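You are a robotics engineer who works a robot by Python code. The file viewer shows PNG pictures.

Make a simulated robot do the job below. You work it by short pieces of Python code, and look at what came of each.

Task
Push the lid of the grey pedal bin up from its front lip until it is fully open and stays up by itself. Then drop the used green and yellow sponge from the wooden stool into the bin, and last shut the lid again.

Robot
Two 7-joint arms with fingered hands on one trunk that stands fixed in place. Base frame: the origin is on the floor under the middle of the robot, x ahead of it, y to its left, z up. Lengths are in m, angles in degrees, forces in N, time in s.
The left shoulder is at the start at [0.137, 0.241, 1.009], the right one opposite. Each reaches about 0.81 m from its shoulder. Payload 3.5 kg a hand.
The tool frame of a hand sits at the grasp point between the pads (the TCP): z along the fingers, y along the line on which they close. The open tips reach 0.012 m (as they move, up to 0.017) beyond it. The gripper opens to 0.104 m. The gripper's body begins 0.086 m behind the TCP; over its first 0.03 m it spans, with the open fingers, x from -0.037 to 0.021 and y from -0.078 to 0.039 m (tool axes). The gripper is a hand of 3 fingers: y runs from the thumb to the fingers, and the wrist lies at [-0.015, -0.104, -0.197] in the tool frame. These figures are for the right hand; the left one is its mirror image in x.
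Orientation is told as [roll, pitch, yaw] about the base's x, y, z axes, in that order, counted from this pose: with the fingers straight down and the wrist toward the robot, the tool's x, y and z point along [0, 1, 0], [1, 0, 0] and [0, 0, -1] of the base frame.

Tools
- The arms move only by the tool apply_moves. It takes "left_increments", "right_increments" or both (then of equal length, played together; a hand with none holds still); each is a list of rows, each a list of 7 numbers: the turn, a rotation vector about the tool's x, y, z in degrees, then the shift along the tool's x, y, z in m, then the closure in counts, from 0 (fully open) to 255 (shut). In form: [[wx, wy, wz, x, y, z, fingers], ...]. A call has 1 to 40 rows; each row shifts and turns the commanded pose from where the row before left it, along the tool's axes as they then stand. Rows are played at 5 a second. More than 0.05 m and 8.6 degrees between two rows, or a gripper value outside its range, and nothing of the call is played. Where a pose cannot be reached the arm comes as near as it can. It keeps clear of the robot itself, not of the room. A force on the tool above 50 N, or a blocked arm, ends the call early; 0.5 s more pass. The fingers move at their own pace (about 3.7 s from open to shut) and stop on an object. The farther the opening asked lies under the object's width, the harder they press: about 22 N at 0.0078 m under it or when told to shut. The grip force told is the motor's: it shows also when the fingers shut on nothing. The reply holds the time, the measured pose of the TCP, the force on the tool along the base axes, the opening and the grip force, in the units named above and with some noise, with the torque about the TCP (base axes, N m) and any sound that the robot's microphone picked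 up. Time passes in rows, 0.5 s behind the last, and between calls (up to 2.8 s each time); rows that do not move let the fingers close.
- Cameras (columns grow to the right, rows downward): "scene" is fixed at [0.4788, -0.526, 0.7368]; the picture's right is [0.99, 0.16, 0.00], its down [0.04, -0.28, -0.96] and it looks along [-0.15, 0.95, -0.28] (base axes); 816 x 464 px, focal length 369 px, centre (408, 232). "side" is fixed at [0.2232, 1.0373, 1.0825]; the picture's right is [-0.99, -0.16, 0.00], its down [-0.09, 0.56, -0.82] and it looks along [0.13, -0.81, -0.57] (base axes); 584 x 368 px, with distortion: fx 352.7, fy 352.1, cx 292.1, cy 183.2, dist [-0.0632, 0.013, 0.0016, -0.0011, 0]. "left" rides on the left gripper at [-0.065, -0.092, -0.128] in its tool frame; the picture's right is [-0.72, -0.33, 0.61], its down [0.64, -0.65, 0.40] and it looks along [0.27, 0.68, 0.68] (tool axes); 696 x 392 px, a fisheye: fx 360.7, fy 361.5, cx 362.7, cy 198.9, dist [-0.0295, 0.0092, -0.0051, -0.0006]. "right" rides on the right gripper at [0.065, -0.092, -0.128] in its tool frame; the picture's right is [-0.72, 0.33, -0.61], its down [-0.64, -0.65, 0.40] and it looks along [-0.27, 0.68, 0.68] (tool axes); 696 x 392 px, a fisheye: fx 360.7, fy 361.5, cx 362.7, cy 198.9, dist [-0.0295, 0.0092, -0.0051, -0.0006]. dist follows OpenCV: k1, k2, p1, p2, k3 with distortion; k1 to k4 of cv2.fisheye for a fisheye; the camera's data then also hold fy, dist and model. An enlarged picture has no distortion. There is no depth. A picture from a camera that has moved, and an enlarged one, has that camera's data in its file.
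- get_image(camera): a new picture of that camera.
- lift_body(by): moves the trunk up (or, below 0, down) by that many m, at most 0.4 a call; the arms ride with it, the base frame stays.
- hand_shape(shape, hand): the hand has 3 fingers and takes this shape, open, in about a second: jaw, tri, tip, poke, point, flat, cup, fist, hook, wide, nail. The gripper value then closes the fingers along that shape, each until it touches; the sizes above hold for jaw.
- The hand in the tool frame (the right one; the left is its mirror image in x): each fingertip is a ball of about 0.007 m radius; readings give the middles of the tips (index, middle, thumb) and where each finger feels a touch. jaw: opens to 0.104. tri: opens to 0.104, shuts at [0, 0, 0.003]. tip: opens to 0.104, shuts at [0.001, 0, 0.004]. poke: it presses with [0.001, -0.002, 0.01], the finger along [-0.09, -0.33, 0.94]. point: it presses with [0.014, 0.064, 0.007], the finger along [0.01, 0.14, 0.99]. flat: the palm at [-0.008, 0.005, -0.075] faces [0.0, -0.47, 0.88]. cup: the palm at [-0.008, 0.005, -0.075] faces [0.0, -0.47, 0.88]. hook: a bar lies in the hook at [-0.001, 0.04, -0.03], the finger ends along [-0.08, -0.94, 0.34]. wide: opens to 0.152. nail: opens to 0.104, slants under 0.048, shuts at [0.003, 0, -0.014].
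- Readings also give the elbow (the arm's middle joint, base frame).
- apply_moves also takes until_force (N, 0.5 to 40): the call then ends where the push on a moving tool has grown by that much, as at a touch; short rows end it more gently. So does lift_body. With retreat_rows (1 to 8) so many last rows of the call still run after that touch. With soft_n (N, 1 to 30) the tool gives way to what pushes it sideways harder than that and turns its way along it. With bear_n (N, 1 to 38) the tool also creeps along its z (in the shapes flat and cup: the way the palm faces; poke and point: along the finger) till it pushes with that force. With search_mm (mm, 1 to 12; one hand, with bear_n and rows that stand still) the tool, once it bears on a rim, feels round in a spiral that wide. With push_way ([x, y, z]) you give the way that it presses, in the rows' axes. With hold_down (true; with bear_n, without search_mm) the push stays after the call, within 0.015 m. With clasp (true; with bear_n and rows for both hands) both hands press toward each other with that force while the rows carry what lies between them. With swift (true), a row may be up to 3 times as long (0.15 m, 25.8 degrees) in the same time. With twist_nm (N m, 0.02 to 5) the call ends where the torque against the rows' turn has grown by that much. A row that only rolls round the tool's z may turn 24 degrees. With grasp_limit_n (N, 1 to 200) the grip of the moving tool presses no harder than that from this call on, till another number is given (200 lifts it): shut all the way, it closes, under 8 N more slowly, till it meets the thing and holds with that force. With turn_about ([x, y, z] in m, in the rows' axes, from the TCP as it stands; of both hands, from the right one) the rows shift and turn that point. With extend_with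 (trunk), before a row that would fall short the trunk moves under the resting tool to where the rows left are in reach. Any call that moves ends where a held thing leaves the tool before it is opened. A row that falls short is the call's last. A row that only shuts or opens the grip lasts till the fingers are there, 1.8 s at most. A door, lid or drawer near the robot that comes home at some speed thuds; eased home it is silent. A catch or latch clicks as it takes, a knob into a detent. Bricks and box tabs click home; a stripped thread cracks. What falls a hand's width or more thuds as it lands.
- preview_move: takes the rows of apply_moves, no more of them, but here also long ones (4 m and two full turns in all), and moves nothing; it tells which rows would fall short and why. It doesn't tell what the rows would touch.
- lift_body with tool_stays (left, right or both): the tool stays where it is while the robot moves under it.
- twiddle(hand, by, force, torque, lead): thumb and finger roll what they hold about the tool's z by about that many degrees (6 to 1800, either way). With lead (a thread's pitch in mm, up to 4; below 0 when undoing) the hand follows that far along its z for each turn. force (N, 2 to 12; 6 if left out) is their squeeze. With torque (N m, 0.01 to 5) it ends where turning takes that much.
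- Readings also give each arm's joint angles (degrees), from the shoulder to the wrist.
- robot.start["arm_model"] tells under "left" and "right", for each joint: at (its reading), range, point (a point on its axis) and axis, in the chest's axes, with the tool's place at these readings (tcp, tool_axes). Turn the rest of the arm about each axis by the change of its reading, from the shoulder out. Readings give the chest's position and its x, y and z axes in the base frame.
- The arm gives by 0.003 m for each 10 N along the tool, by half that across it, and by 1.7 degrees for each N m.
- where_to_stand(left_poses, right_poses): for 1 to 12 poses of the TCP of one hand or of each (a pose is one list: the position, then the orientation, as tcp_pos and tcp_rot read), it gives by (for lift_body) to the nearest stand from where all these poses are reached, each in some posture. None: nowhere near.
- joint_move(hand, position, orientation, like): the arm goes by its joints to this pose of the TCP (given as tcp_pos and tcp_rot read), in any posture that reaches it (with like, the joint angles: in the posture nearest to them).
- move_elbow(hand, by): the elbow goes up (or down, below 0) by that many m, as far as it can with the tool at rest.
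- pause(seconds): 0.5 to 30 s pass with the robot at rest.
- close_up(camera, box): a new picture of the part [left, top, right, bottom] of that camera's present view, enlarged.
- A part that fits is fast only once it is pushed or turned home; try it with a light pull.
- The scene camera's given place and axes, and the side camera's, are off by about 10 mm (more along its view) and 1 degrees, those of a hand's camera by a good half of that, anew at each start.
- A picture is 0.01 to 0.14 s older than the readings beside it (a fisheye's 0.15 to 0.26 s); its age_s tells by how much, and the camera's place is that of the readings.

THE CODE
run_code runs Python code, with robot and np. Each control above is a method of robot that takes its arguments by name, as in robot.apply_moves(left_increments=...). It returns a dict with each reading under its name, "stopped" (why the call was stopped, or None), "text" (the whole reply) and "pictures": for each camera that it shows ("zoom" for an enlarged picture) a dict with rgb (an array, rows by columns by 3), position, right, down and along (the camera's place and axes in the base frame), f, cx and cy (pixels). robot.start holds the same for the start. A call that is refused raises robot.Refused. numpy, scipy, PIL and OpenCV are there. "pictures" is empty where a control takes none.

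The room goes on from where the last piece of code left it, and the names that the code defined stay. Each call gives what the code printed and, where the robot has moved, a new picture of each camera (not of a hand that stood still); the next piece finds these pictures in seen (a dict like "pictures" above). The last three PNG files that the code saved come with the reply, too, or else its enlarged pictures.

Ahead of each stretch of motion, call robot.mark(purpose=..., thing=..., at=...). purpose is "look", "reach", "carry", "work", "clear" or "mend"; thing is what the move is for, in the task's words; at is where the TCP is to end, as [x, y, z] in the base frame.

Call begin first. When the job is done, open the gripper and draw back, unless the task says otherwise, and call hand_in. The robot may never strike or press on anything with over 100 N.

Request:
begin()

```text
The code runs in /workdir/runs/start0.
time_s: 0.0
left_tcp_pos: [0.3135, 0.4722, 0.7466]
left_tcp_rot: [0.1, 0.0, -0.1]
left_ft_force: [-0.3, 0.5, 1.0]
left_torque: [0.02, -0.02, -0.01]
left_width: 0.1037
left_grip_force: 0.1
left_shape: jaw
left_fingertips: [[-0.006, 0.0578, 0.0033], [0.0117, 0.0593, 0.0036], [-0.0003, -0.0591, 0.0018]]
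left_joint angles: [-31.9, 31.7, 66.2, 137.3, 71.8, -76.1, -8.5]
left_elbow: [-0.0432, 0.4206, 0.845]
right_tcp_pos: [0.5708, 0.0708, 0.8309]
right_tcp_rot: [-0.1, -0.1, 0.0]
right_ft_force: [0.2, -0.6, 1.0]
right_torque: [0.01, 0.0, 0.01]
right_width: 0.1039
right_grip_force: 0.1
right_shape: jaw
right_fingertips: [[0.0061, 0.0579, 0.003], [-0.0115, 0.0597, 0.0038], [-0.0001, -0.0591, 0.0017]]
right_joint angles: [110.8, 1.9, -88.3, 92.1, -125.2, 91.5, -90.8]
right_elbow: [0.4414, -0.2215, 1.0175]
trunk travel left (down, up): [-0.11, 0.644]
chest position: [0.118, 0.0001, 1.0153]
chest axes: [[0.945, 0.0, -0.3272], [0.0, 1.0, 0.0], [0.3272, 0.0, 0.945]]
at 0 s; pictures: scene, right, left, side
```

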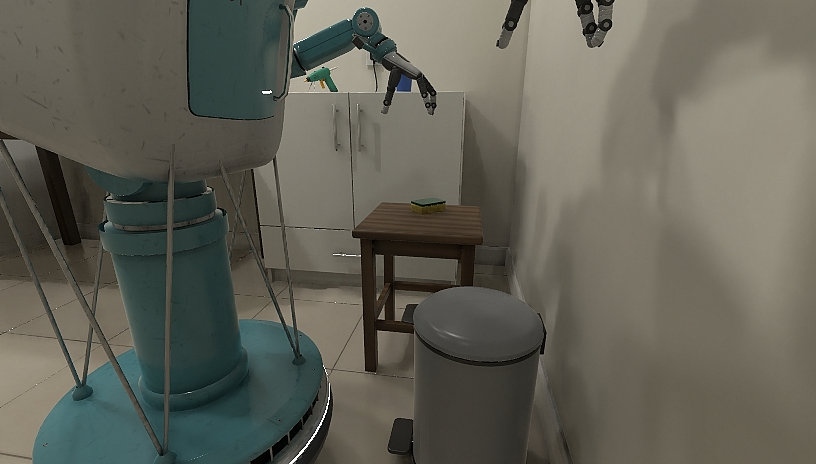

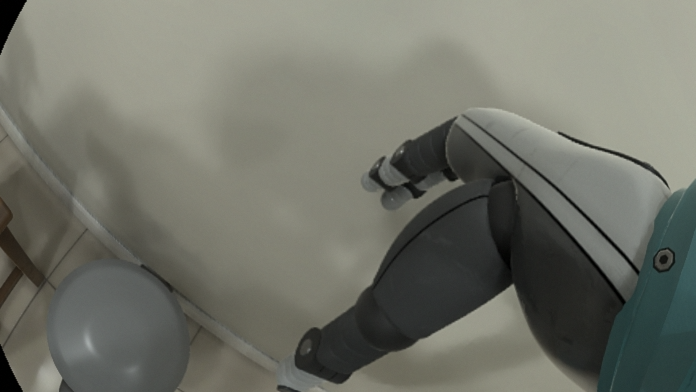

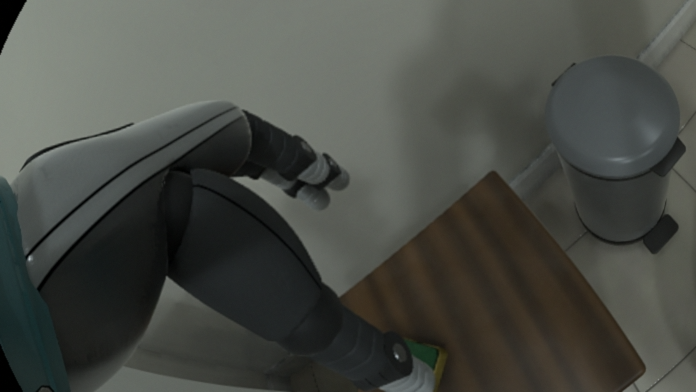

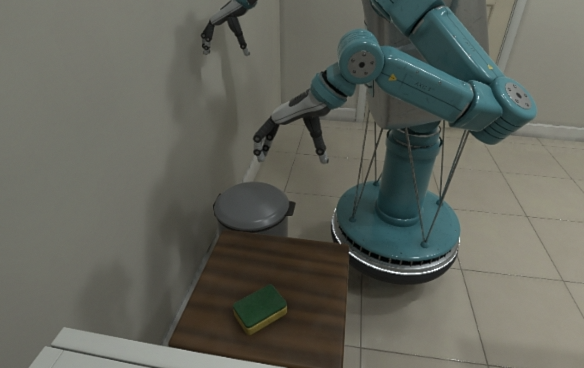

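```python
import json
from PIL import Image
s=robot.start
print(s.keys())
print(s['text'])
print(json.dumps(s['arm_model'],default=lambda o:np.array(o).tolist()))
for k,p in s['pictures'].items():
    print(k,{a:(b if a!='rgb' else b.shape) for a,b in p.items()})
z1=robot.close_up(camera='scene',box=[380,260,580,380])
z2=robot.close_up(camera='side',box=[200,165,310,245])
z3=robot.close_up(camera='left',box=[520,40,696,260])
for i,z in enumerate([z1,z2,z3]):
    p=z['pictures']['zoom'];print({a:(b if a!='rgb' else b.shape) for a,b in p.items()})
    Image.fromarray(p['rgb']).save(f'z{i}.png')
```

```text
dict_keys(['stopped', 'text', 'time_s', 'left_tcp_pos', 'left_tcp_rot', 'left_ft_force', 'left_torque', 'left_width', 'left_grip_force', 'left_shape', 'left_fingertips', 'left_joint angles', 'left_elbow', 'right_tcp_pos', 'right_tcp_rot', 'right_ft_force', 'right_torque', 'right_width', 'right_grip_force', 'right_shape', 'right_fingertips', 'right_joint angles', 'right_elbow', 'trunk travel left (down, up)', 'chest position', 'chest axes', 'pictures', 'arm_model'])
time_s: 0.0
left_tcp_pos: [0.3135, 0.4722, 0.7466]
left_tcp_rot: [0.1, 0.0, -0.1]
left_ft_force: [-0.3, 0.5, 1.0]
left_torque: [0.02, -0.02, -0.01]
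left_width: 0.1037
left_grip_force: 0.1
left_shape: jaw
left_fingertips: [[-0.006, 0.0578, 0.0033], [0.0117, 0.0593, 0.0036], [-0.0003, -0.0591, 0.0018]]
left_joint angles: [-31.9, 31.7, 66.2, 137.3, 71.8, -76.1, -8.5]
left_elbow: [-0.0432, 0.4206, 0.845]
right_tcp_pos: [0.5708, 0.0708, 0.8309]
right_tcp_rot: [-0.1, -0.1, 0.0]
right_ft_force: [0.2, -0.6, 1.0]
right_torque: [0.01, 0.0, 0.01]
right_width: 0.1039
right_grip_force: 0.1
right_shape: jaw
right_fingertips: [[0.0061, 0.0579, 0.003], [-0.0115, 0.0597, 0.0038], [-0.0001, -0.0591, 0.0017]]
right_joint angles: [110.8, 1.9, -88.3, 92.1, -125.2, 91.5, -90.8]
right_elbow: [0.4414, -0.2215, 1.0175]
trunk travel left (down, up): [-0.11, 0.644]
chest position: [0.118, 0.0001, 1.0153]
chest axes: [[0.945, 0.0, -0.3272], [0.0, 1.0, 0.0], [0.3272, 0.0, 0.945]]
{"left": {"at": [-31.85, 31.69, 66.23, 137.25, 71.76, -76.14, -8.45], "range": [[-66.0, 170.0], [-23.0, 147.0], [-147.0, 147.0], [2.0, 144.0], [-164.0, 164.0], [-115.0, 115.0], [-172.0, 172.0]], "point": [[0.02, 0.1735, 0.0], [0.02, 0.2405, 0.0], [-0.0206, 0.288, -0.0654], [-0.0983, 0.4213, -0.2124], [-0.0291, 0.4607, -0.1632], [0.11, 0.4878, -0.0376], [0.1556, 0.4878, -0.0683]], "axis": [[0.0, -1.0, 0.0], [0.8494, 0.0, -0.5278], [0.4491, -0.5253, 0.7228], [0.6656, -0.343, -0.6628], [-0.7344, -0.1428, -0.6635], [0.0821, -0.9891, 0.1221], [-0.83, 0.0, 0.5577]], "slides": [false, false, false, false, false, false, false], "tcp": [0.2732, 0.4727, -0.1898], "tool_axes": [[-0.0001, 1.0, -0.0001], [0.9449, 0.0001, 0.3273], [0.3273, -0.0001, -0.9449]]}, "right": {"at": [110.79, 1.92, -88.28, 92.12, -125.25, 91.53, -90.83], "range": [[-66.0, 170.0], [-23.0, 147.0], [-147.0, 147.0], [2.0, 144.0], [-164.0, 164.0], [-115.0, 115.0], [-172.0, 172.0]], "point": [[0.02, -0.1735, 0.0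], [0.02, -0.2405, 0.0], [0.1045, -0.2435, 0.0321], [0.3024, -0.2219, 0.1082], [0.328, -0.1328, 0.1208], [0.3254, 0.0565, 0.1259], [0.371, 0.0564, 0.0952]], "axis": [[0.0, -1.0, 0.0], [0.355, 0.0, -0.9349], [0.9343, -0.0335, 0.3548], [-0.3558, -0.0301, 0.9341], [-0.014, 0.9995, 0.0269], [-0.5578, 0.0145, -0.8298], [0.8299, -0.0001, -0.5579]], "slides": [false, false, false, false, false, false, false], "tcp": [0.4886, 0.0715, -0.0264], "tool_axes": [[0.0001, 1.0, 0.0], [0.945, -0.0001, 0.3271], [0.3271, -0.0001, -0.945]]}}
scene {'position': array([ 0.4788, -0.526 ,  0.7368]), 'right': array([0.9879, 0.1552, 0.    ]), 'down': array([ 0.0434, -0.2764, -0.9601]), 'along': array([-0.149 ,  0.9484, -0.2798]), 'f': 369.0, 'cx': 408.0, 'cy': 232.0, 'age_s': 0.115, 'rgb': (464, 816, 3)}
right {'position': array([0.4784, 0.1358, 0.9589]), 'right': array([ 0.3262, -0.7195,  0.6132]), 'down': array([-0.6534, -0.6404, -0.4038]), 'along': array([ 0.6833, -0.269 , -0.6788]), 'f': 360.7, 'cx': 362.7, 'cy': 198.9, 'fy': 361.5, 'dist': array([-0.0295,  0.0092, -0.0051, -0.0006]), 'model': 'fisheye', 'age_s': 0.224, 'rgb': (392, 696, 3)}
left {'position': array([0.2221, 0.4083, 0.8762]), 'right': array([-0.326 , -0.7196, -0.6131]), 'down': array([-0.6538,  0.64  , -0.4037]), 'along': array([ 0.6829,  0.2693, -0.6791]), 'f': 360.7, 'cx': 362.7, 'cy': 198.9, 'fy': 361.5, 'dist': array([-0.0295,  0.0092, -0.0051, -0.0006]), 'model': 'fisheye', 'age_s': 0.162, 'rgb': (392, 696, 3)}
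side {'position': array([0.2232, 1.0373, 1.0825]), 'right': array([-0.9871, -0.16  ,  0.    ]), 'down': array([-0.0916,  0.5649, -0.82  ]), 'along': array([ 0.1312, -0.8095, -0.5723]), 'f': 352.7, 'cx': 292.1, 'cy': 183.2, 'fy': 352.1, 'dist': array([-0.0632,  0.013 ,  0.0016, -0.0011,  0.    ]), 'model': 'radial', 'age_s': 0.11, 'rgb': (368, 584, 3)}
{'position': array([ 0.4788, -0.526 ,  0.7368]), 'right': array([0.9879, 0.1552, 0.    ]), 'down': array([ 0.0434, -0.2764, -0.9601]), 'along': array([-0.149 ,  0.9484, -0.2798]), 'f': 1427.0, 'cx': 129.6, 'cy': -108.3, 'age_s': 0.115, 'rgb': (464, 816, 3)}
{'position': array([0.2232, 1.0373, 1.0825]), 'right': array([-0.9871, -0.16  ,  0.    ]), 'down': array([-0.0916,  0.5649, -0.82  ]), 'along': array([ 0.1312, -0.8095, -0.5723]), 'f': 1629.7, 'cx': 464.3, 'cy': 84.7, 'age_s': 0.11, 'rgb': (372, 584, 3)}
{'position': array([0.2221, 0.4083, 0.8762]), 'right': array([-0.326 , -0.7196, -0.6131]), 'down': array([-0.6538,  0.64  , -0.4037]), 'along': array([ 0.6829,  0.2693, -0.6791]), 'f': 622.9, 'cx': -294.3, 'cy': 502.9, 'age_s': 0.162, 'rgb': (696, 696, 3)}
at 0 s; pictures: z0.png, z1.png, z2.png
```

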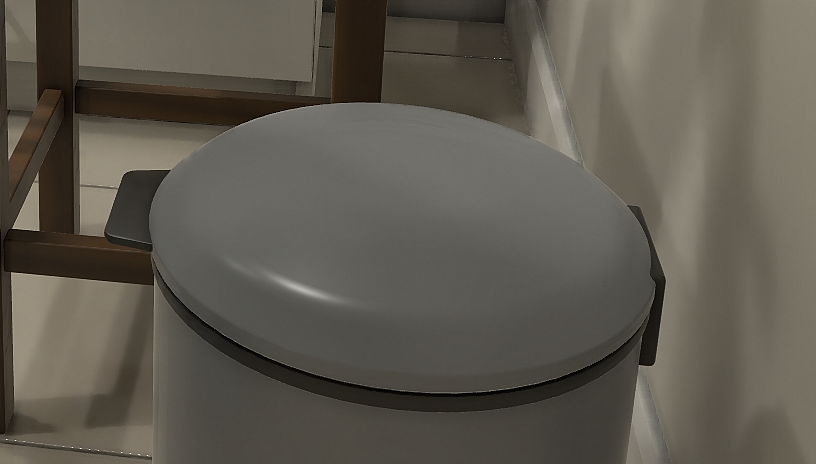

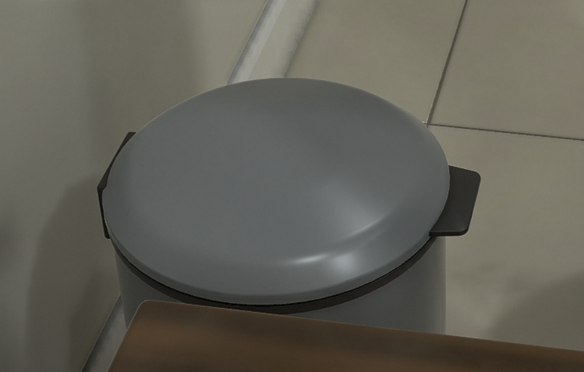

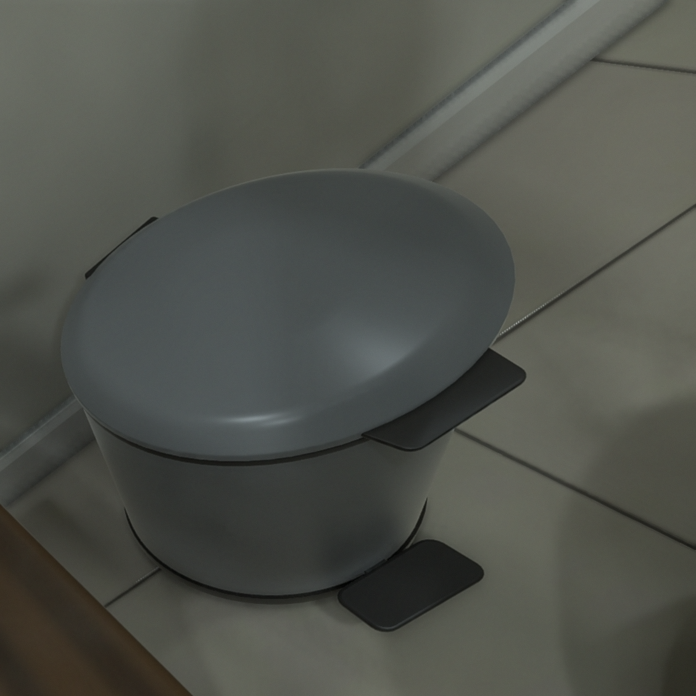

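```python
Z={'s_bin':z1['pictures']['zoom'],'d_bin':z2['pictures']['zoom'],'l_bin':z3['pictures']['zoom']}
def zoom(name,cam,box,save=True):
    p=robot.close_up(camera=cam,box=box)['pictures']['zoom'];Z[name]=p
    if save: Image.fromarray(p['rgb']).save(name+'.png')
    return p
zoom('r_bin','right',[20,232,220,392])
zoom('s_stool','scene',[340,180,500,270])
zoom('d_stool','side',[160,220,370,368])
```

```text
at 0 s; pictures: r_bin.png, s_stool.png, d_stool.png
```

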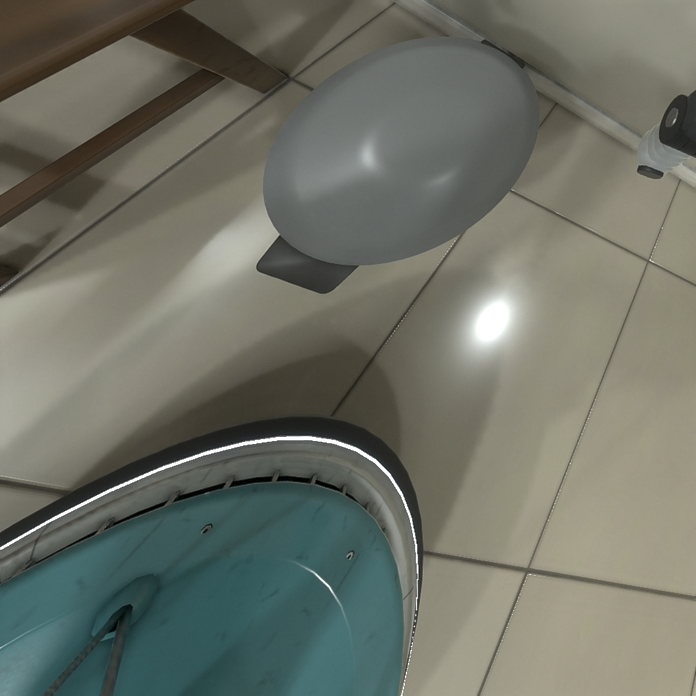

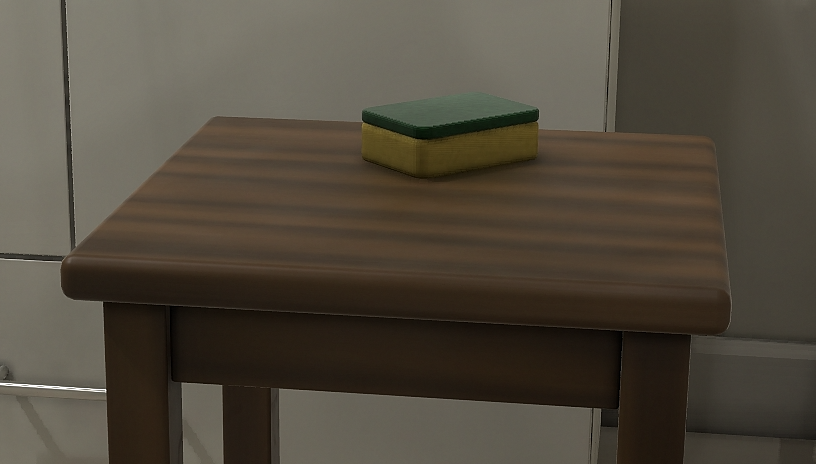

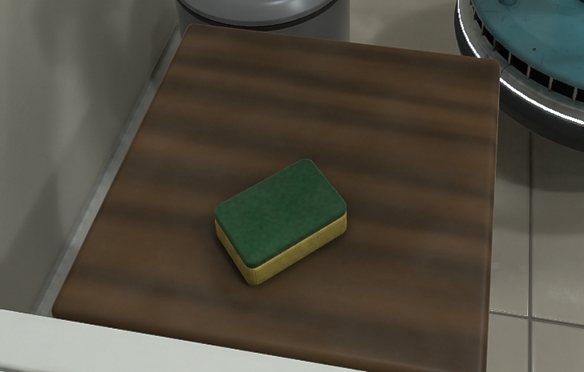

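```python
zoom('s_lh','scene',[360,70,460,126])
zoom('s_rh','scene',[485,0,625,70])
zoom('d_lh','side',[240,110,344,176])
```

```text
at 0 s; pictures: s_lh.png, s_rh.png, d_lh.png
```

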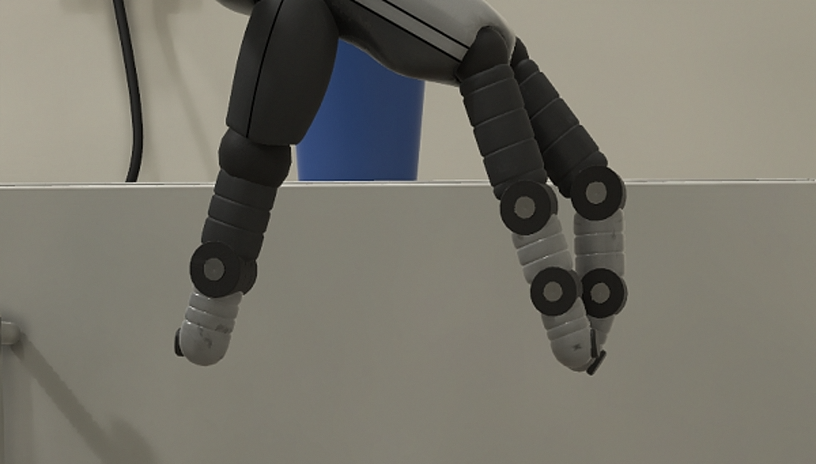

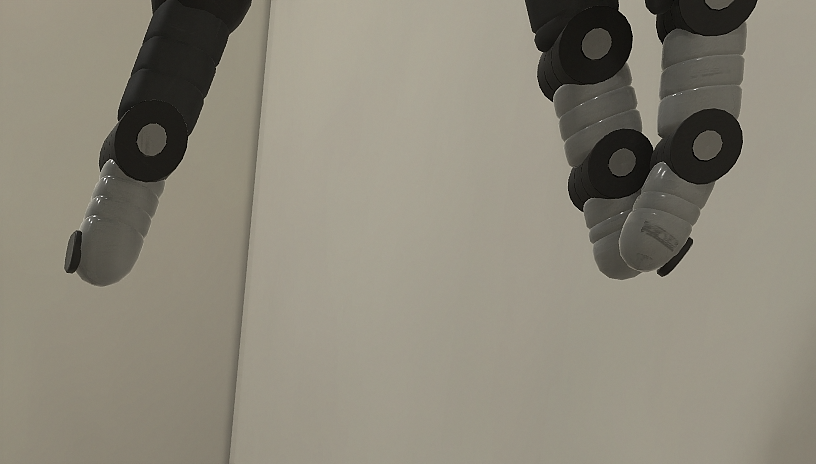

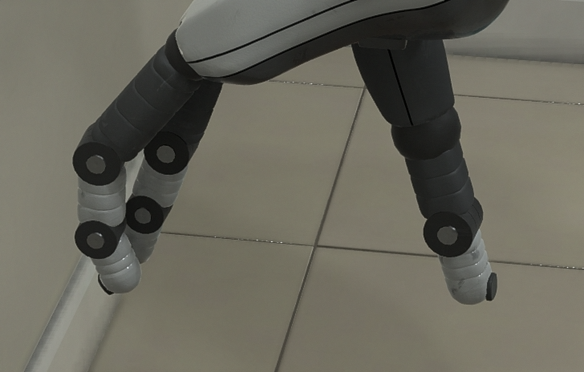

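```python
zoom('d_rh','side',[180,10,276,70])
zoom('d_sp','side',[214,276,310,340])
zoom('s_sp','scene',[385,182,475,230])
```

```text
at 0 s; pictures: d_rh.png, d_sp.png, s_sp.png
```

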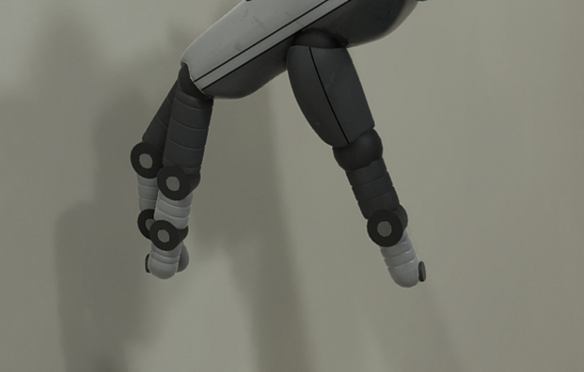

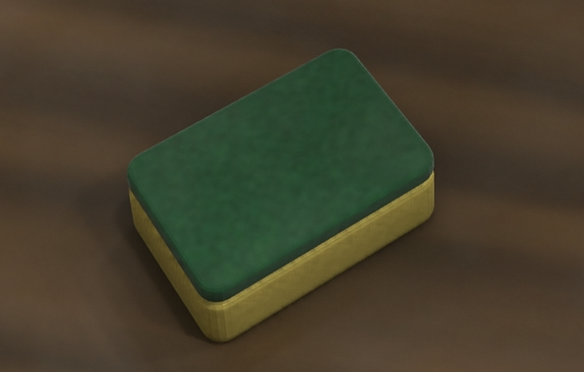

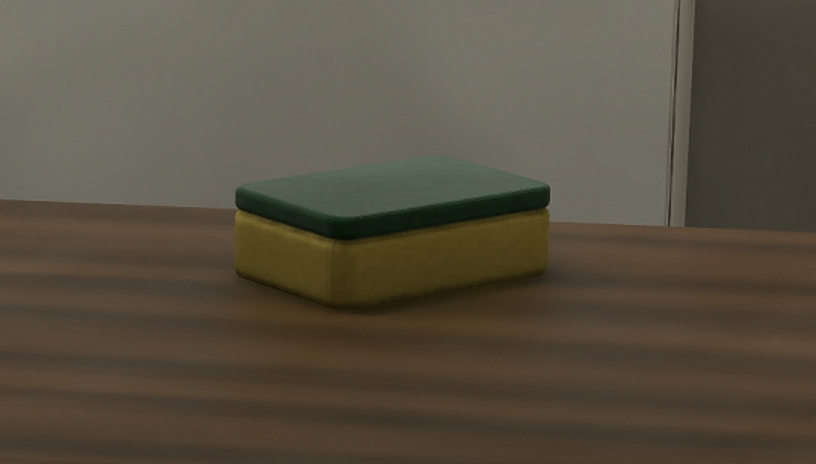

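```python
from scipy.spatial.transform import Rotation as Rot
from scipy.optimize import least_squares
np.set_printoptions(precision=4,suppress=True)
for k,p in Z.items(): print(k,p['f'],p['cx'],p['cy'],p['along'])
R0=np.array([[0,1,0],[1,0,0],[0,0,-1.]]).T
def Rof(rpy): return Rot.from_euler('xyz',rpy,degrees=True).as_matrix()@R0
def rpyof(R): return Rot.from_matrix(R@R0.T).as_euler('xyz',degrees=True)
def tips(s,h): return np.array(s[h+'_tcp_pos'])+np.array(s[h+'_fingertips'])@Rof(s[h+'_tcp_rot']).T
def camR(p): return np.array([p['right'],p['down'],p['along']]).T
def proj(p,X,d=np.zeros(6)):
    R=camR(p)@Rot.from_rotvec(d[:3]).as_matrix(); c=p['position']+camR(p)@d[3:]
    v=(np.array(X)-c)@R
    return np.stack([p['cx']+p['f']*v[...,0]/v[...,2],p['cy']+p['f']*v[...,1]/v[...,2]],-1)
def ray(p,uv,d=np.zeros(6)):
    R=camR(p)@Rot.from_rotvec(d[:3]).as_matrix(); c=p['position']+camR(p)@d[3:]
    v=R@np.array([(uv[0]-p['cx'])/p['f'],(uv[1]-p['cy'])/p['f'],1]);return c,v/np.linalg.norm(v)
tl=tips(s,'left');tr=tips(s,'right')
for n,t in [('s_lh',tl),('s_rh',tr),('d_lh',tl),('d_rh',tr)]: print(n,proj(Z[n],t))
zoom('l_stool','left',[330,160,660,392])
```

```text
s_bin 1427.0 129.6 -108.3 [-0.149   0.9484 -0.2798]
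d_bin 1629.7 464.3 84.7 [ 0.1312 -0.8095 -0.5723]
l_bin 622.9 -294.3 502.9 [ 0.6829  0.2693 -0.6791]
r_bin 340.0 729.0 -33.3 [ 0.6833 -0.269  -0.6788]
s_stool 1882.1 346.8 267.7 [-0.149   0.9484 -0.2798]
d_stool 862.4 359.8 -90.3 [ 0.1312 -0.8095 -0.5723]
s_lh 3011.4 391.7 1325.4 [-0.149   0.9484 -0.2798]
s_rh 2151.0 -448.8 1352.2 [-0.149   0.9484 -0.2798]
d_lh 1970.9 292.1 412.3 [ 0.1312 -0.8095 -0.5723]
d_rh 2075.9 676.6 1045.1 [ 0.1312 -0.8095 -0.5723]
d_sp 1997.0 464.4 -528.4 [ 0.1312 -0.8095 -0.5723]
s_sp 3346.0 208.5 467.7 [-0.149   0.9484 -0.2798]
s_lh [[542.2991 426.4582]
 [552.9202 427.6914]
 [185.9683 422.1148]]
s_rh [[543.3316 335.3306]
 [572.0532 325.8377]
 [ 54.0523 338.9039]]
d_lh [[132.3504 242.9498]
 [116.0488 269.3808]
 [471.5967 276.0512]]
d_rh [[152.2396 256.2942]
 [162.308  248.3165]
 [396.7748 260.8996]]
at 0 s; pictures: l_stool.png
```

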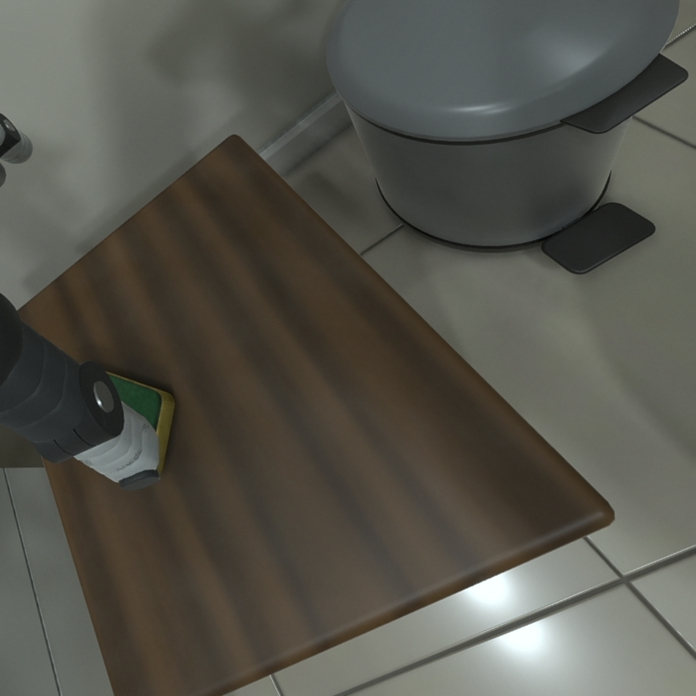

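```python
known=[('s_lh',tl[0],(574,350)),('s_lh',tl[2],(204,344)),('s_rh',tr[1],(648,242)),('s_rh',tr[0],(620,253)),('s_rh',tr[2],(104,257)),
('d_lh',tl[1],(121,276)),('d_lh',tl[2],(468,285)),('d_rh',tr[0],(164,265)),('d_rh',tr[2],(405,273))]
obs={
'lip-':[('s_bin',(102,236)),('d_bin',(482,173)),('l_bin',(530,374)),('r_bin',(327,295))],
'lip+':[('s_bin',(126,170)),('d_bin',(467,232)),('l_bin',(414,451)),('r_bin',(254,269))],
'root+':[('l_bin',(363,434)),('d_bin',(430,232)),('r_bin',(281,236))],
'root-':[('s_bin',(152,243)),('r_bin',(358,266))],
'h+':[('s_bin',(641,206)),('d_bin',(97,187)),('l_bin',(85,275)),('r_bin',(485,40))],
'h-':[('s_bin',(665,278)),('d_bin',(129,131)),('l_bin',(153,217)),('r_bin',(525,64))],
'st--':[('s_stool',(62,258)),('d_stool',(500,59)),('l_stool',(617,512))],
'st+-':[('s_stool',(731,291)),('d_stool',(189,24)),('l_stool',(234,131))],
'st++':[('s_stool',(714,137)),('d_stool',(49,313))],
'sp0':[('s_sp',(338,220)),('d_sp',(343,42)),('l_stool',(163,392))],
'sp1':[('s_sp',(229,186)),('d_sp',(440,165))],
'sp2':[('s_sp',(445,153)),('d_sp',(212,298))],
'sp3':[('s_sp',(557,186)),('d_sp',(122,164))],
}
ci={'s':0,'d':1,'l':2,'r':3}
def tri(o,D=None):
    A=np.zeros((3,3));b=np.zeros(3)
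    for n,uv in o:
        c,v=ray(Z[n],uv,np.zeros(6) if D is None else D[ci[n[0]]]);M=np.eye(3)-np.outer(v,v);A+=M;b+=M@c
    return np.linalg.solve(A,b)
def bundle(obs,known,extra=None):
    names=list(obs)
    x0=np.concatenate([np.zeros(24)]+[tri(obs[n]) for n in names])
    def res(x):
        D=x[:24].reshape(4,6);P=dict(zip(names,x[24:].reshape(-1,3)));r=[]
        for i in range(4):
            k=1 if i<2 else .55
            r+=list(D[i,:3]/np.radians(k*0.9))+list(D[i,3:]/(k*np.array([.008,.008,.014])))
        for n,X,uv in known: r+=list((proj(Z[n],X,D[ci[n[0]]])-uv)/(Z[n]['f']*0.0015))
        for k in names:
            for n,uv in obs[k]: r+=list((proj(Z[n],P[k],D[ci[n[0]]])-uv)/max(1.5,Z[n]['f']*0.002))
        if extra: r+=extra(P)
        return np.array(r)
    o=least_squares(res,x0,loss='soft_l1')
    print('cost',o.cost,'maxres',np.abs(o.fun).max())
    return o.x[:24].reshape(4,6),dict(zip(names,o.x[24:].reshape(-1,3))),o
def ex(P): return [(P[a][2]-P[b][2])/0.001 for a,b in [('lip-','lip+'),('h+','h-'),('st--','st+-'),('st--','st++'),('sp0','sp1'),('sp0','sp2'),('sp0','sp3')]]
D,P,o=bundle(obs,known,ex)
print(np.degrees(D[:,:3]),D[:,3:])
for k in P: print(k,P[k])
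print(o.fun.round(1))
```

```text
cost 7.434804676940126 maxres 1.3819223255174578
[[-1.0284 -0.2556 -0.3405]
 [-0.0545 -0.1406 -0.28  ]
 [-0.0362 -0.0586  0.5337]
 [-0.3155  0.2328 -0.2764]] [[-0.0021 -0.0003  0.0193]
 [ 0.0016 -0.0025 -0.0116]
 [-0.0004  0.0026  0.0018]
 [ 0.0049  0.0017 -0.0042]]
lip- [0.3608 0.1143 0.3546]
lip+ [0.3608 0.1815 0.3546]
root+ [0.3857 0.1864 0.3536]
root- [0.3858 0.1107 0.3548]
h+ [0.6302 0.183  0.3583]
h- [0.6301 0.1151 0.3583]
st-- [0.1815 0.3819 0.4485]
st+- [0.519  0.383  0.4485]
st++ [0.5184 0.7194 0.4484]
sp0 [0.3443 0.5647 0.482 ]
sp1 [0.2998 0.6114 0.4819]
sp2 [0.3664 0.6753 0.482 ]
sp3 [0.4114 0.6299 0.4819]
[-1.1 -0.3 -0.4 -0.3 -0.   1.4 -0.1 -0.2 -0.3  0.2 -0.3 -0.8 -0.1 -0.1
  1.1 -0.1  0.6  0.2 -0.6  0.5 -0.6  1.1  0.4 -0.5 -0.4  0.1  0.6  0.1
  0.7  0.  -0.6  0.1 -0.2 -0.3 -0.4  0.1  0.4 -0.1 -0.   0.5  0.2 -0.3
  0.6 -0.3 -0.1 -0.2  0.   0.4  0.5  0.5 -0.1  0.4 -0.1 -0.4 -0.2 -0.1
 -0.2  0.1  0.2 -0.1  0.1  0.2 -0.2 -0.5 -0.  -0.   0.  -0.  -0.4  0.
 -0.   0.2  0.1 -0.3  0.  -0.6 -0.  -0.1 -0.2  0.3 -0.1  0.   0.3  0.7
  0.   0.  -0.2  0.   0.   0.  -0.1  0.5 -0.2 -0.7 -0.2  0.4 -0.1 -0.1
 -0.1 -0.   0.5 -0.1  0.7  0.3  0.  -0.3  0.2 -0.2  0.1 -0.  -0.7  0.1
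 -0.3 -0.   0.1 -0.1  0.1  0.  -0.  -0.1 -0.1  0.1  0.1 -0.   0. ]
at 0 s; pictures: none, as the robot has not moved
```

```python
def onplane(n,uv,ax,val):
    c,v=ray(Z[n],uv,D[ci[n[0]]]);return c+v*(val-c[ax])/v[ax]
# lid's lower rim
for z in (0.348,0.351,0.354):
    pts=[onplane('s_bin',uv,2,z) for uv in [(160,277),(200,319),(260,354),(330,378),(400,390),(470,393),(540,384),(600,361),(640,326)]]
    pts+=[onplane('d_bin',uv,2,z) for uv in [(120,252),(160,283),(220,301),(280,304),(340,293),(400,264)]]
    pts+=[onplane('l_bin',uv,2,z) for uv in [(100,423),(150,449),(220,461),(290,455),(340,442)]]
    pts=np.array(pts)
    f=least_squares(lambda q:np.hypot(pts[:,0]-q[0],pts[:,1]-q[1])-q[2],[.5,.15,.12]);print(z,f.x,f.fun.std())
print('body base',[onplane('l_bin',uv,2,0) for uv in [(135,540),(180,583),(260,603),(330,597),(420,530)]])
print('skirting foot',onplane('l_bin',(430,180),2,0),onplane('l_bin',(660,12),2,0),onplane('d_bin',(285,75),2,0),onplane('r_bin',(560,104),2,0))
for z in (.06,.08,.1): print('skirting top',z,onplane('l_bin',(365,165),2,z),onplane('d_bin',(228,82),2,z),onplane('r_bin',(580,98),2,z),onplane('s_bin',(580,150),2,z))
zoom('s_hinge','scene',[515,300,575,365])
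zoom('s_lip','scene',[390,292,450,336])
zoom('s_wall','scene',[440,200,640,464])
```

```text
0.348 [0.5059 0.1481 0.1255] 0.0006732437568862763
0.351 [0.5059 0.1473 0.128 ] 0.0010424827668222114
0.354 [0.5059 0.1466 0.1306] 0.0017920563426843696
body base [array([0.5439, 0.2691, 0.    ]), array([0.4744, 0.2726, 0.    ]), array([0.4134, 0.2345, 0.    ]), array([0.3842, 0.1874, 0.    ]), array([0.3926, 0.0873, 0.    ])]
skirting foot [ 0.688  -0.2458 -0.    ] [ 0.6806 -0.4771  0.    ] [ 0.686  -0.4786  0.    ] [ 0.6897 -0.0186  0.    ]
skirting top 0.06 [ 0.7214 -0.1983  0.06  ] [ 0.719  -0.3709  0.06  ] [ 0.7095 -0.0399  0.06  ] [0.7152 0.8406 0.06  ]
skirting top 0.08 [ 0.7092 -0.1833  0.08  ] [ 0.7093 -0.3435  0.08  ] [ 0.7043 -0.0361  0.08  ] [0.708  0.8005 0.08  ]
skirting top 0.1 [ 0.6969 -0.1684  0.1   ] [ 0.6997 -0.316   0.1   ] [ 0.6991 -0.0323  0.1   ] [0.7008 0.7603 0.1   ]
at 0 s; pictures: s_hinge.png, s_lip.png, s_wall.png
```

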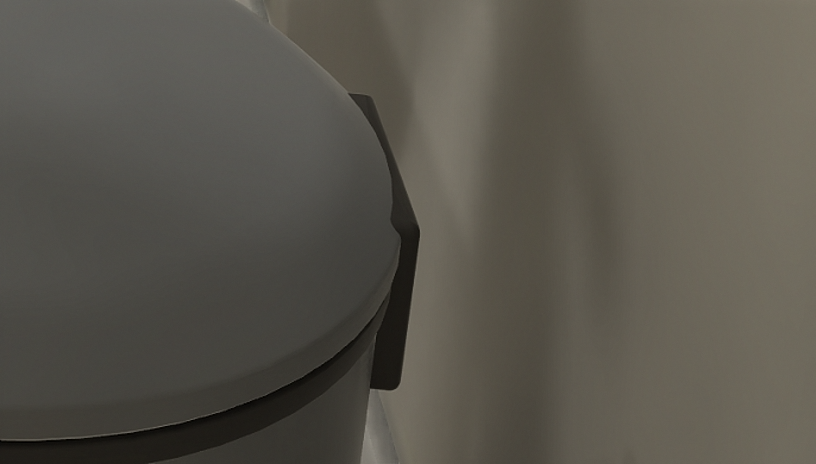

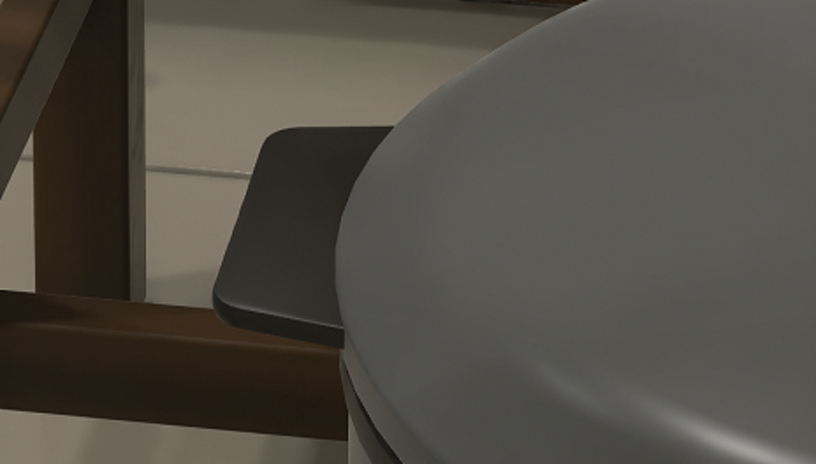

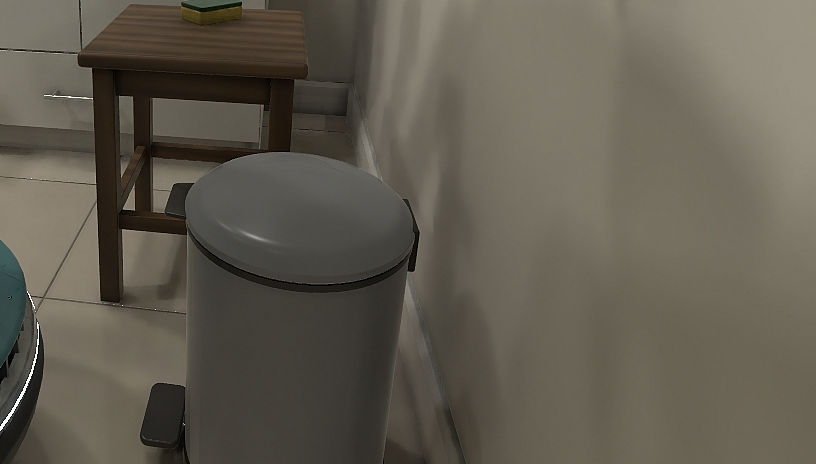

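```python
print(Rof([0,-40,0]))
for h,yaws in (('right',(0,20,35,50)),('left',(0,-20,-35))):
    for yaw in yaws:
        for pit in (-30,-40,-50):
            r=robot.where_to_stand(**{h+'_poses':[[0.375,0.148,0.345,0,pit,yaw]]})
            print(h,yaw,pit,r['text'].replace('\n',' | '))
print(robot.where_to_stand(left_poses=[[0.355,0.62,0.465,0,0,-46],[0.355,0.62,0.55,0,0,-46],[0.5,0.15,0.38,0,0,-46]])['text'])
zoom('s_base','scene',[20,100,420,464])
zoom('d_base','side',[310,90,490,290])
```

```text
[[ 0.      0.766   0.6428]
 [ 1.      0.      0.    ]
 [ 0.      0.6428 -0.766 ]]
right 0 -30 by: None
right 0 -40 by: None
right 0 -50 by: None
right 20 -30 by: None
right 20 -40 by: None
right 20 -50 by: None
right 35 -30 by: None
right 35 -40 by: None
right 35 -50 by: None
right 50 -30 by: -0.1
right 50 -40 by: -0.1
right 50 -50 by: None
left 0 -30 by: -0.1
left 0 -40 by: -0.1
left 0 -50 by: -0.1
left -20 -30 by: -0.1
left -20 -40 by: -0.1
left -20 -50 by: -0.1
left -35 -30 by: -0.1
left -35 -40 by: -0.1
left -35 -50 by: -0.1
by: -0.1
at 0 s; pictures: scene, side, s_base.png, d_base.png
```

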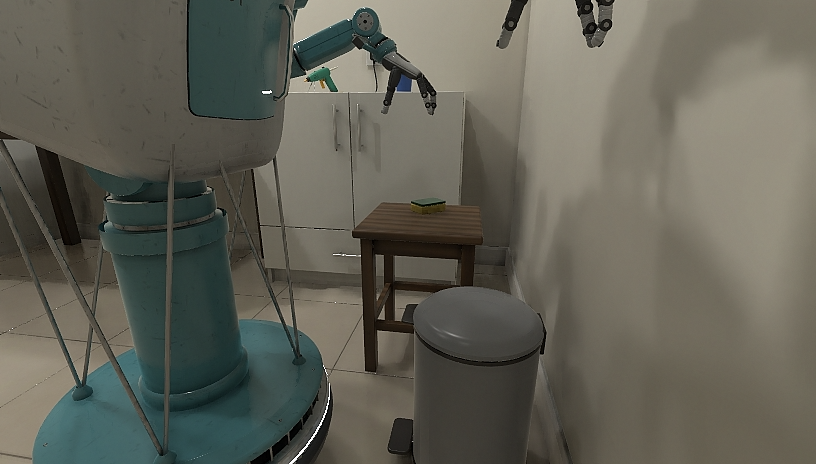

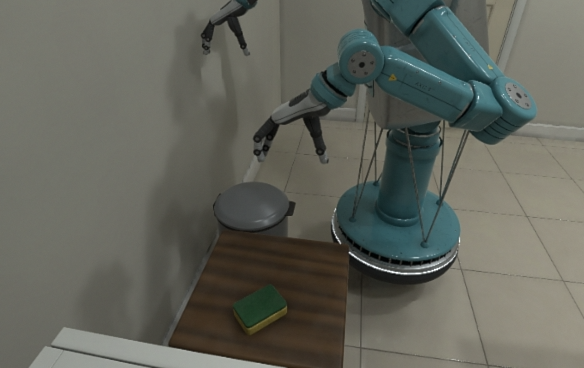

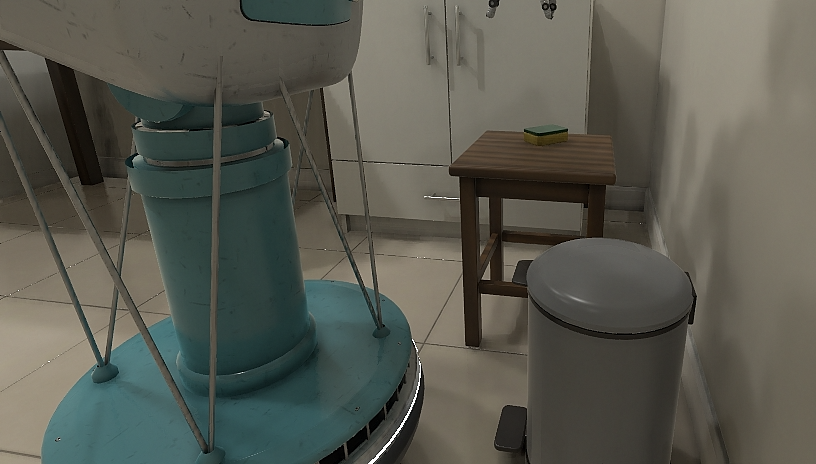

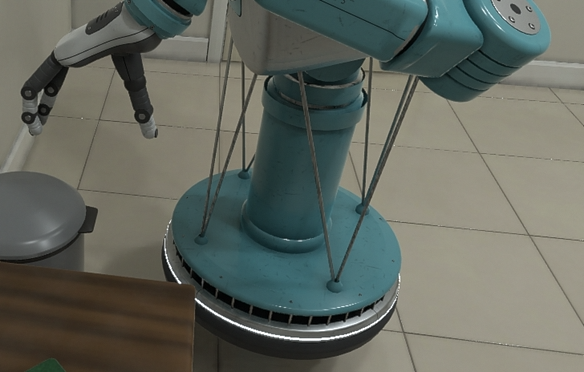

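```python
def show(o):
    X=tri(o,D);print(X,[ (proj(Z[n],X,D[ci[n[0]]])-uv).round(1) for n,uv in o])
show([('s_base',(381,328)),('d_base',(202,237))])
show([('s_base',(209,455)),('d_base',(244,173))])
show([('s_base',(104,370)),('d_base',(361,208))])
show([('s_base',(352,72)),('d_base',(231,36))])
show([('s_base',(282,82)),('d_base',(256,76))])
show([('s_base',(352,72)),('d_base',(256,76))])
show([('s_base',(282,82)),('d_base',(231,36))])
print('cabinet foot',onplane('s_base',(400,233),2,0))
Z['s0']=s['pictures']['scene']
for y in (.8,.85,.9): print(onplane('s0',(464,93),1,y),onplane('s0',(300,93),1,y),onplane('d_stool',(0,309),1,y),onplane('d_stool',(390,371),1,y))
AM=s['arm_model']
def fk(h,q,chest):
    m=AM[h];R=np.eye(3);t=np.zeros(3);pts=[]
    for i in range(7):
        p=np.array(m['point'][i]);a=np.array(m['axis'][i]);a=a/np.linalg.norm(a)
        pts.append(R@p+t)
        Ri=Rot.from_rotvec(a*np.radians(q[i]-m['at'][i])).as_matrix()
        t=R@(p-Ri@p)+t;R=R@Ri
    cp,cR=chest
    return cp+cR@(R@np.array(m['tcp'])+t),cR@R@np.array(m['tool_axes']).T,np.array([cp+cR@p for p in pts])
def chestof(s): return np.array(s['chest position']),np.array(s['chest axes']).T
print(fk('left',s['left_joint angles'],chestof(s)))
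print(fk('right',s['right_joint angles'],chestof(s)))
```

```text
[0.1624 0.0727 0.2774] [array([-0.,  0.]), array([ 0., -0.])]
[ 0.0743 -0.1675  0.2752] [array([0.7, 0.3]), array([ 0.3, -0.2])]
[-0.1625 -0.078   0.2779] [array([2.1, 1. ]), array([ 1.1, -0.9])]
[0.1627 0.0502 0.6767] [array([-5.3, -4.9]), array([-3.8,  3.9])]
[0.094 0.045 0.638] [array([16.3, 15.1]), array([ 10.6, -12.3])]
[0.1187 0.1424 0.6608] [array([-0.1, -0. ]), array([-0.,  0.])]
[ 0.1451 -0.04    0.6586] [array([9.4, 9.2]), array([ 4.8, -6. ])]
cabinet foot [-0.2032  0.9594  0.    ]
[0.4467 0.8    0.8086] [-0.1258  0.8     0.8116] [0.4766 0.8    0.6026] [0.2429 0.8    0.6073]
[0.4456 0.85   0.8116] [-0.1487  0.85    0.8146] [0.4243 0.85   0.7023] [0.2383 0.85   0.706 ]
[0.4446 0.9    0.8145] [-0.1716  0.9     0.8177] [0.372 0.9   0.802] [0.2337 0.9    0.8048]
(array([0.3141, 0.4723, 0.7465]), array([[ 0.0019,  1.    ,  0.0001],
       [ 1.    , -0.002 , -0.    ],
       [ 0.    ,  0.0001, -1.    ]]), array([[ 0.1369,  0.1736,  1.0088],
       [ 0.1369,  0.2406,  1.0088],
       [ 0.0771,  0.2881,  0.9603],
       [-0.0445,  0.4214,  0.8469],
       [ 0.0371,  0.4607,  0.8707],
       [ 0.2097,  0.4876,  0.9437],
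       [ 0.2427,  0.4876,  0.8998]]))
(array([0.5709, 0.0718, 0.8304]), array([[ 0.0002,  1.0001, -0.0008],
       [ 1.    , -0.0002,  0.0003],
       [ 0.0003, -0.0008, -1.0001]]), array([[ 0.1369, -0.1734,  1.0088],
       [ 0.1369, -0.2404,  1.0088],
       [ 0.2273, -0.2434,  1.0115],
       [ 0.4392, -0.2217,  1.0186],
       [ 0.4675, -0.1326,  1.0222],
       [ 0.4667,  0.0567,  1.0278],
       [ 0.4997,  0.0566,  0.9838]]))
at 0 s; pictures: none, as the robot has not moved
```

```python
robot.mark(purpose="reach",thing="front lip of the grey pedal bin's lid",at=[0.375,0.145,0.35])
r=robot.lift_body(by=-0.10,tool_stays='right');print(r['text']);last=r
```

```text
time_s: 2.2
left_tcp_pos: [0.3149, 0.4727, 0.6472]
left_tcp_rot: [0.1, 0.0, -0.1]
left_ft_force: [-0.1, -0.3, -0.2]
left_torque: [0.02, 0.04, -0.04]
left_width: 0.1037
left_grip_force: 0.1
left_shape: jaw
left_fingertips: [[-0.006, 0.0578, 0.0033], [0.0117, 0.0593, 0.0036], [-0.0003, -0.0591, 0.0018]]
left_joint angles: [-35.3, 25.0, 72.5, 139.2, 79.1, -69.5, -15.2]
left_elbow: [-0.0437, 0.3943, 0.7831]
right_tcp_pos: [0.5703, 0.0714, 0.8314]
right_tcp_rot: [-0.1, -0.1, 0.0]
right_ft_force: [0.4, -0.2, -0.2]
right_torque: [0.0, -0.03, 0.0]
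right_width: 0.1037
right_grip_force: 0.0
right_shape: jaw
right_fingertips: [[0.0061, 0.0579, 0.003], [-0.0115, 0.0597, 0.0038], [-0.0001, -0.0591, 0.0017]]
right_joint angles: [126.9, 0.6, -76.8, 96.9, -116.5, 104.6, -90.4]
right_elbow: [0.4755, -0.2158, 0.9655]
trunk travel left (down, up): [-0.01, 0.744]
chest position: [0.1644, -0.0004, 0.9186]
chest axes: [[0.8894, 0.0, -0.4572], [0.0, 1.0, 0.0], [0.4572, 0.0, 0.8894]]
at 2 s; pictures: scene, left, side
```

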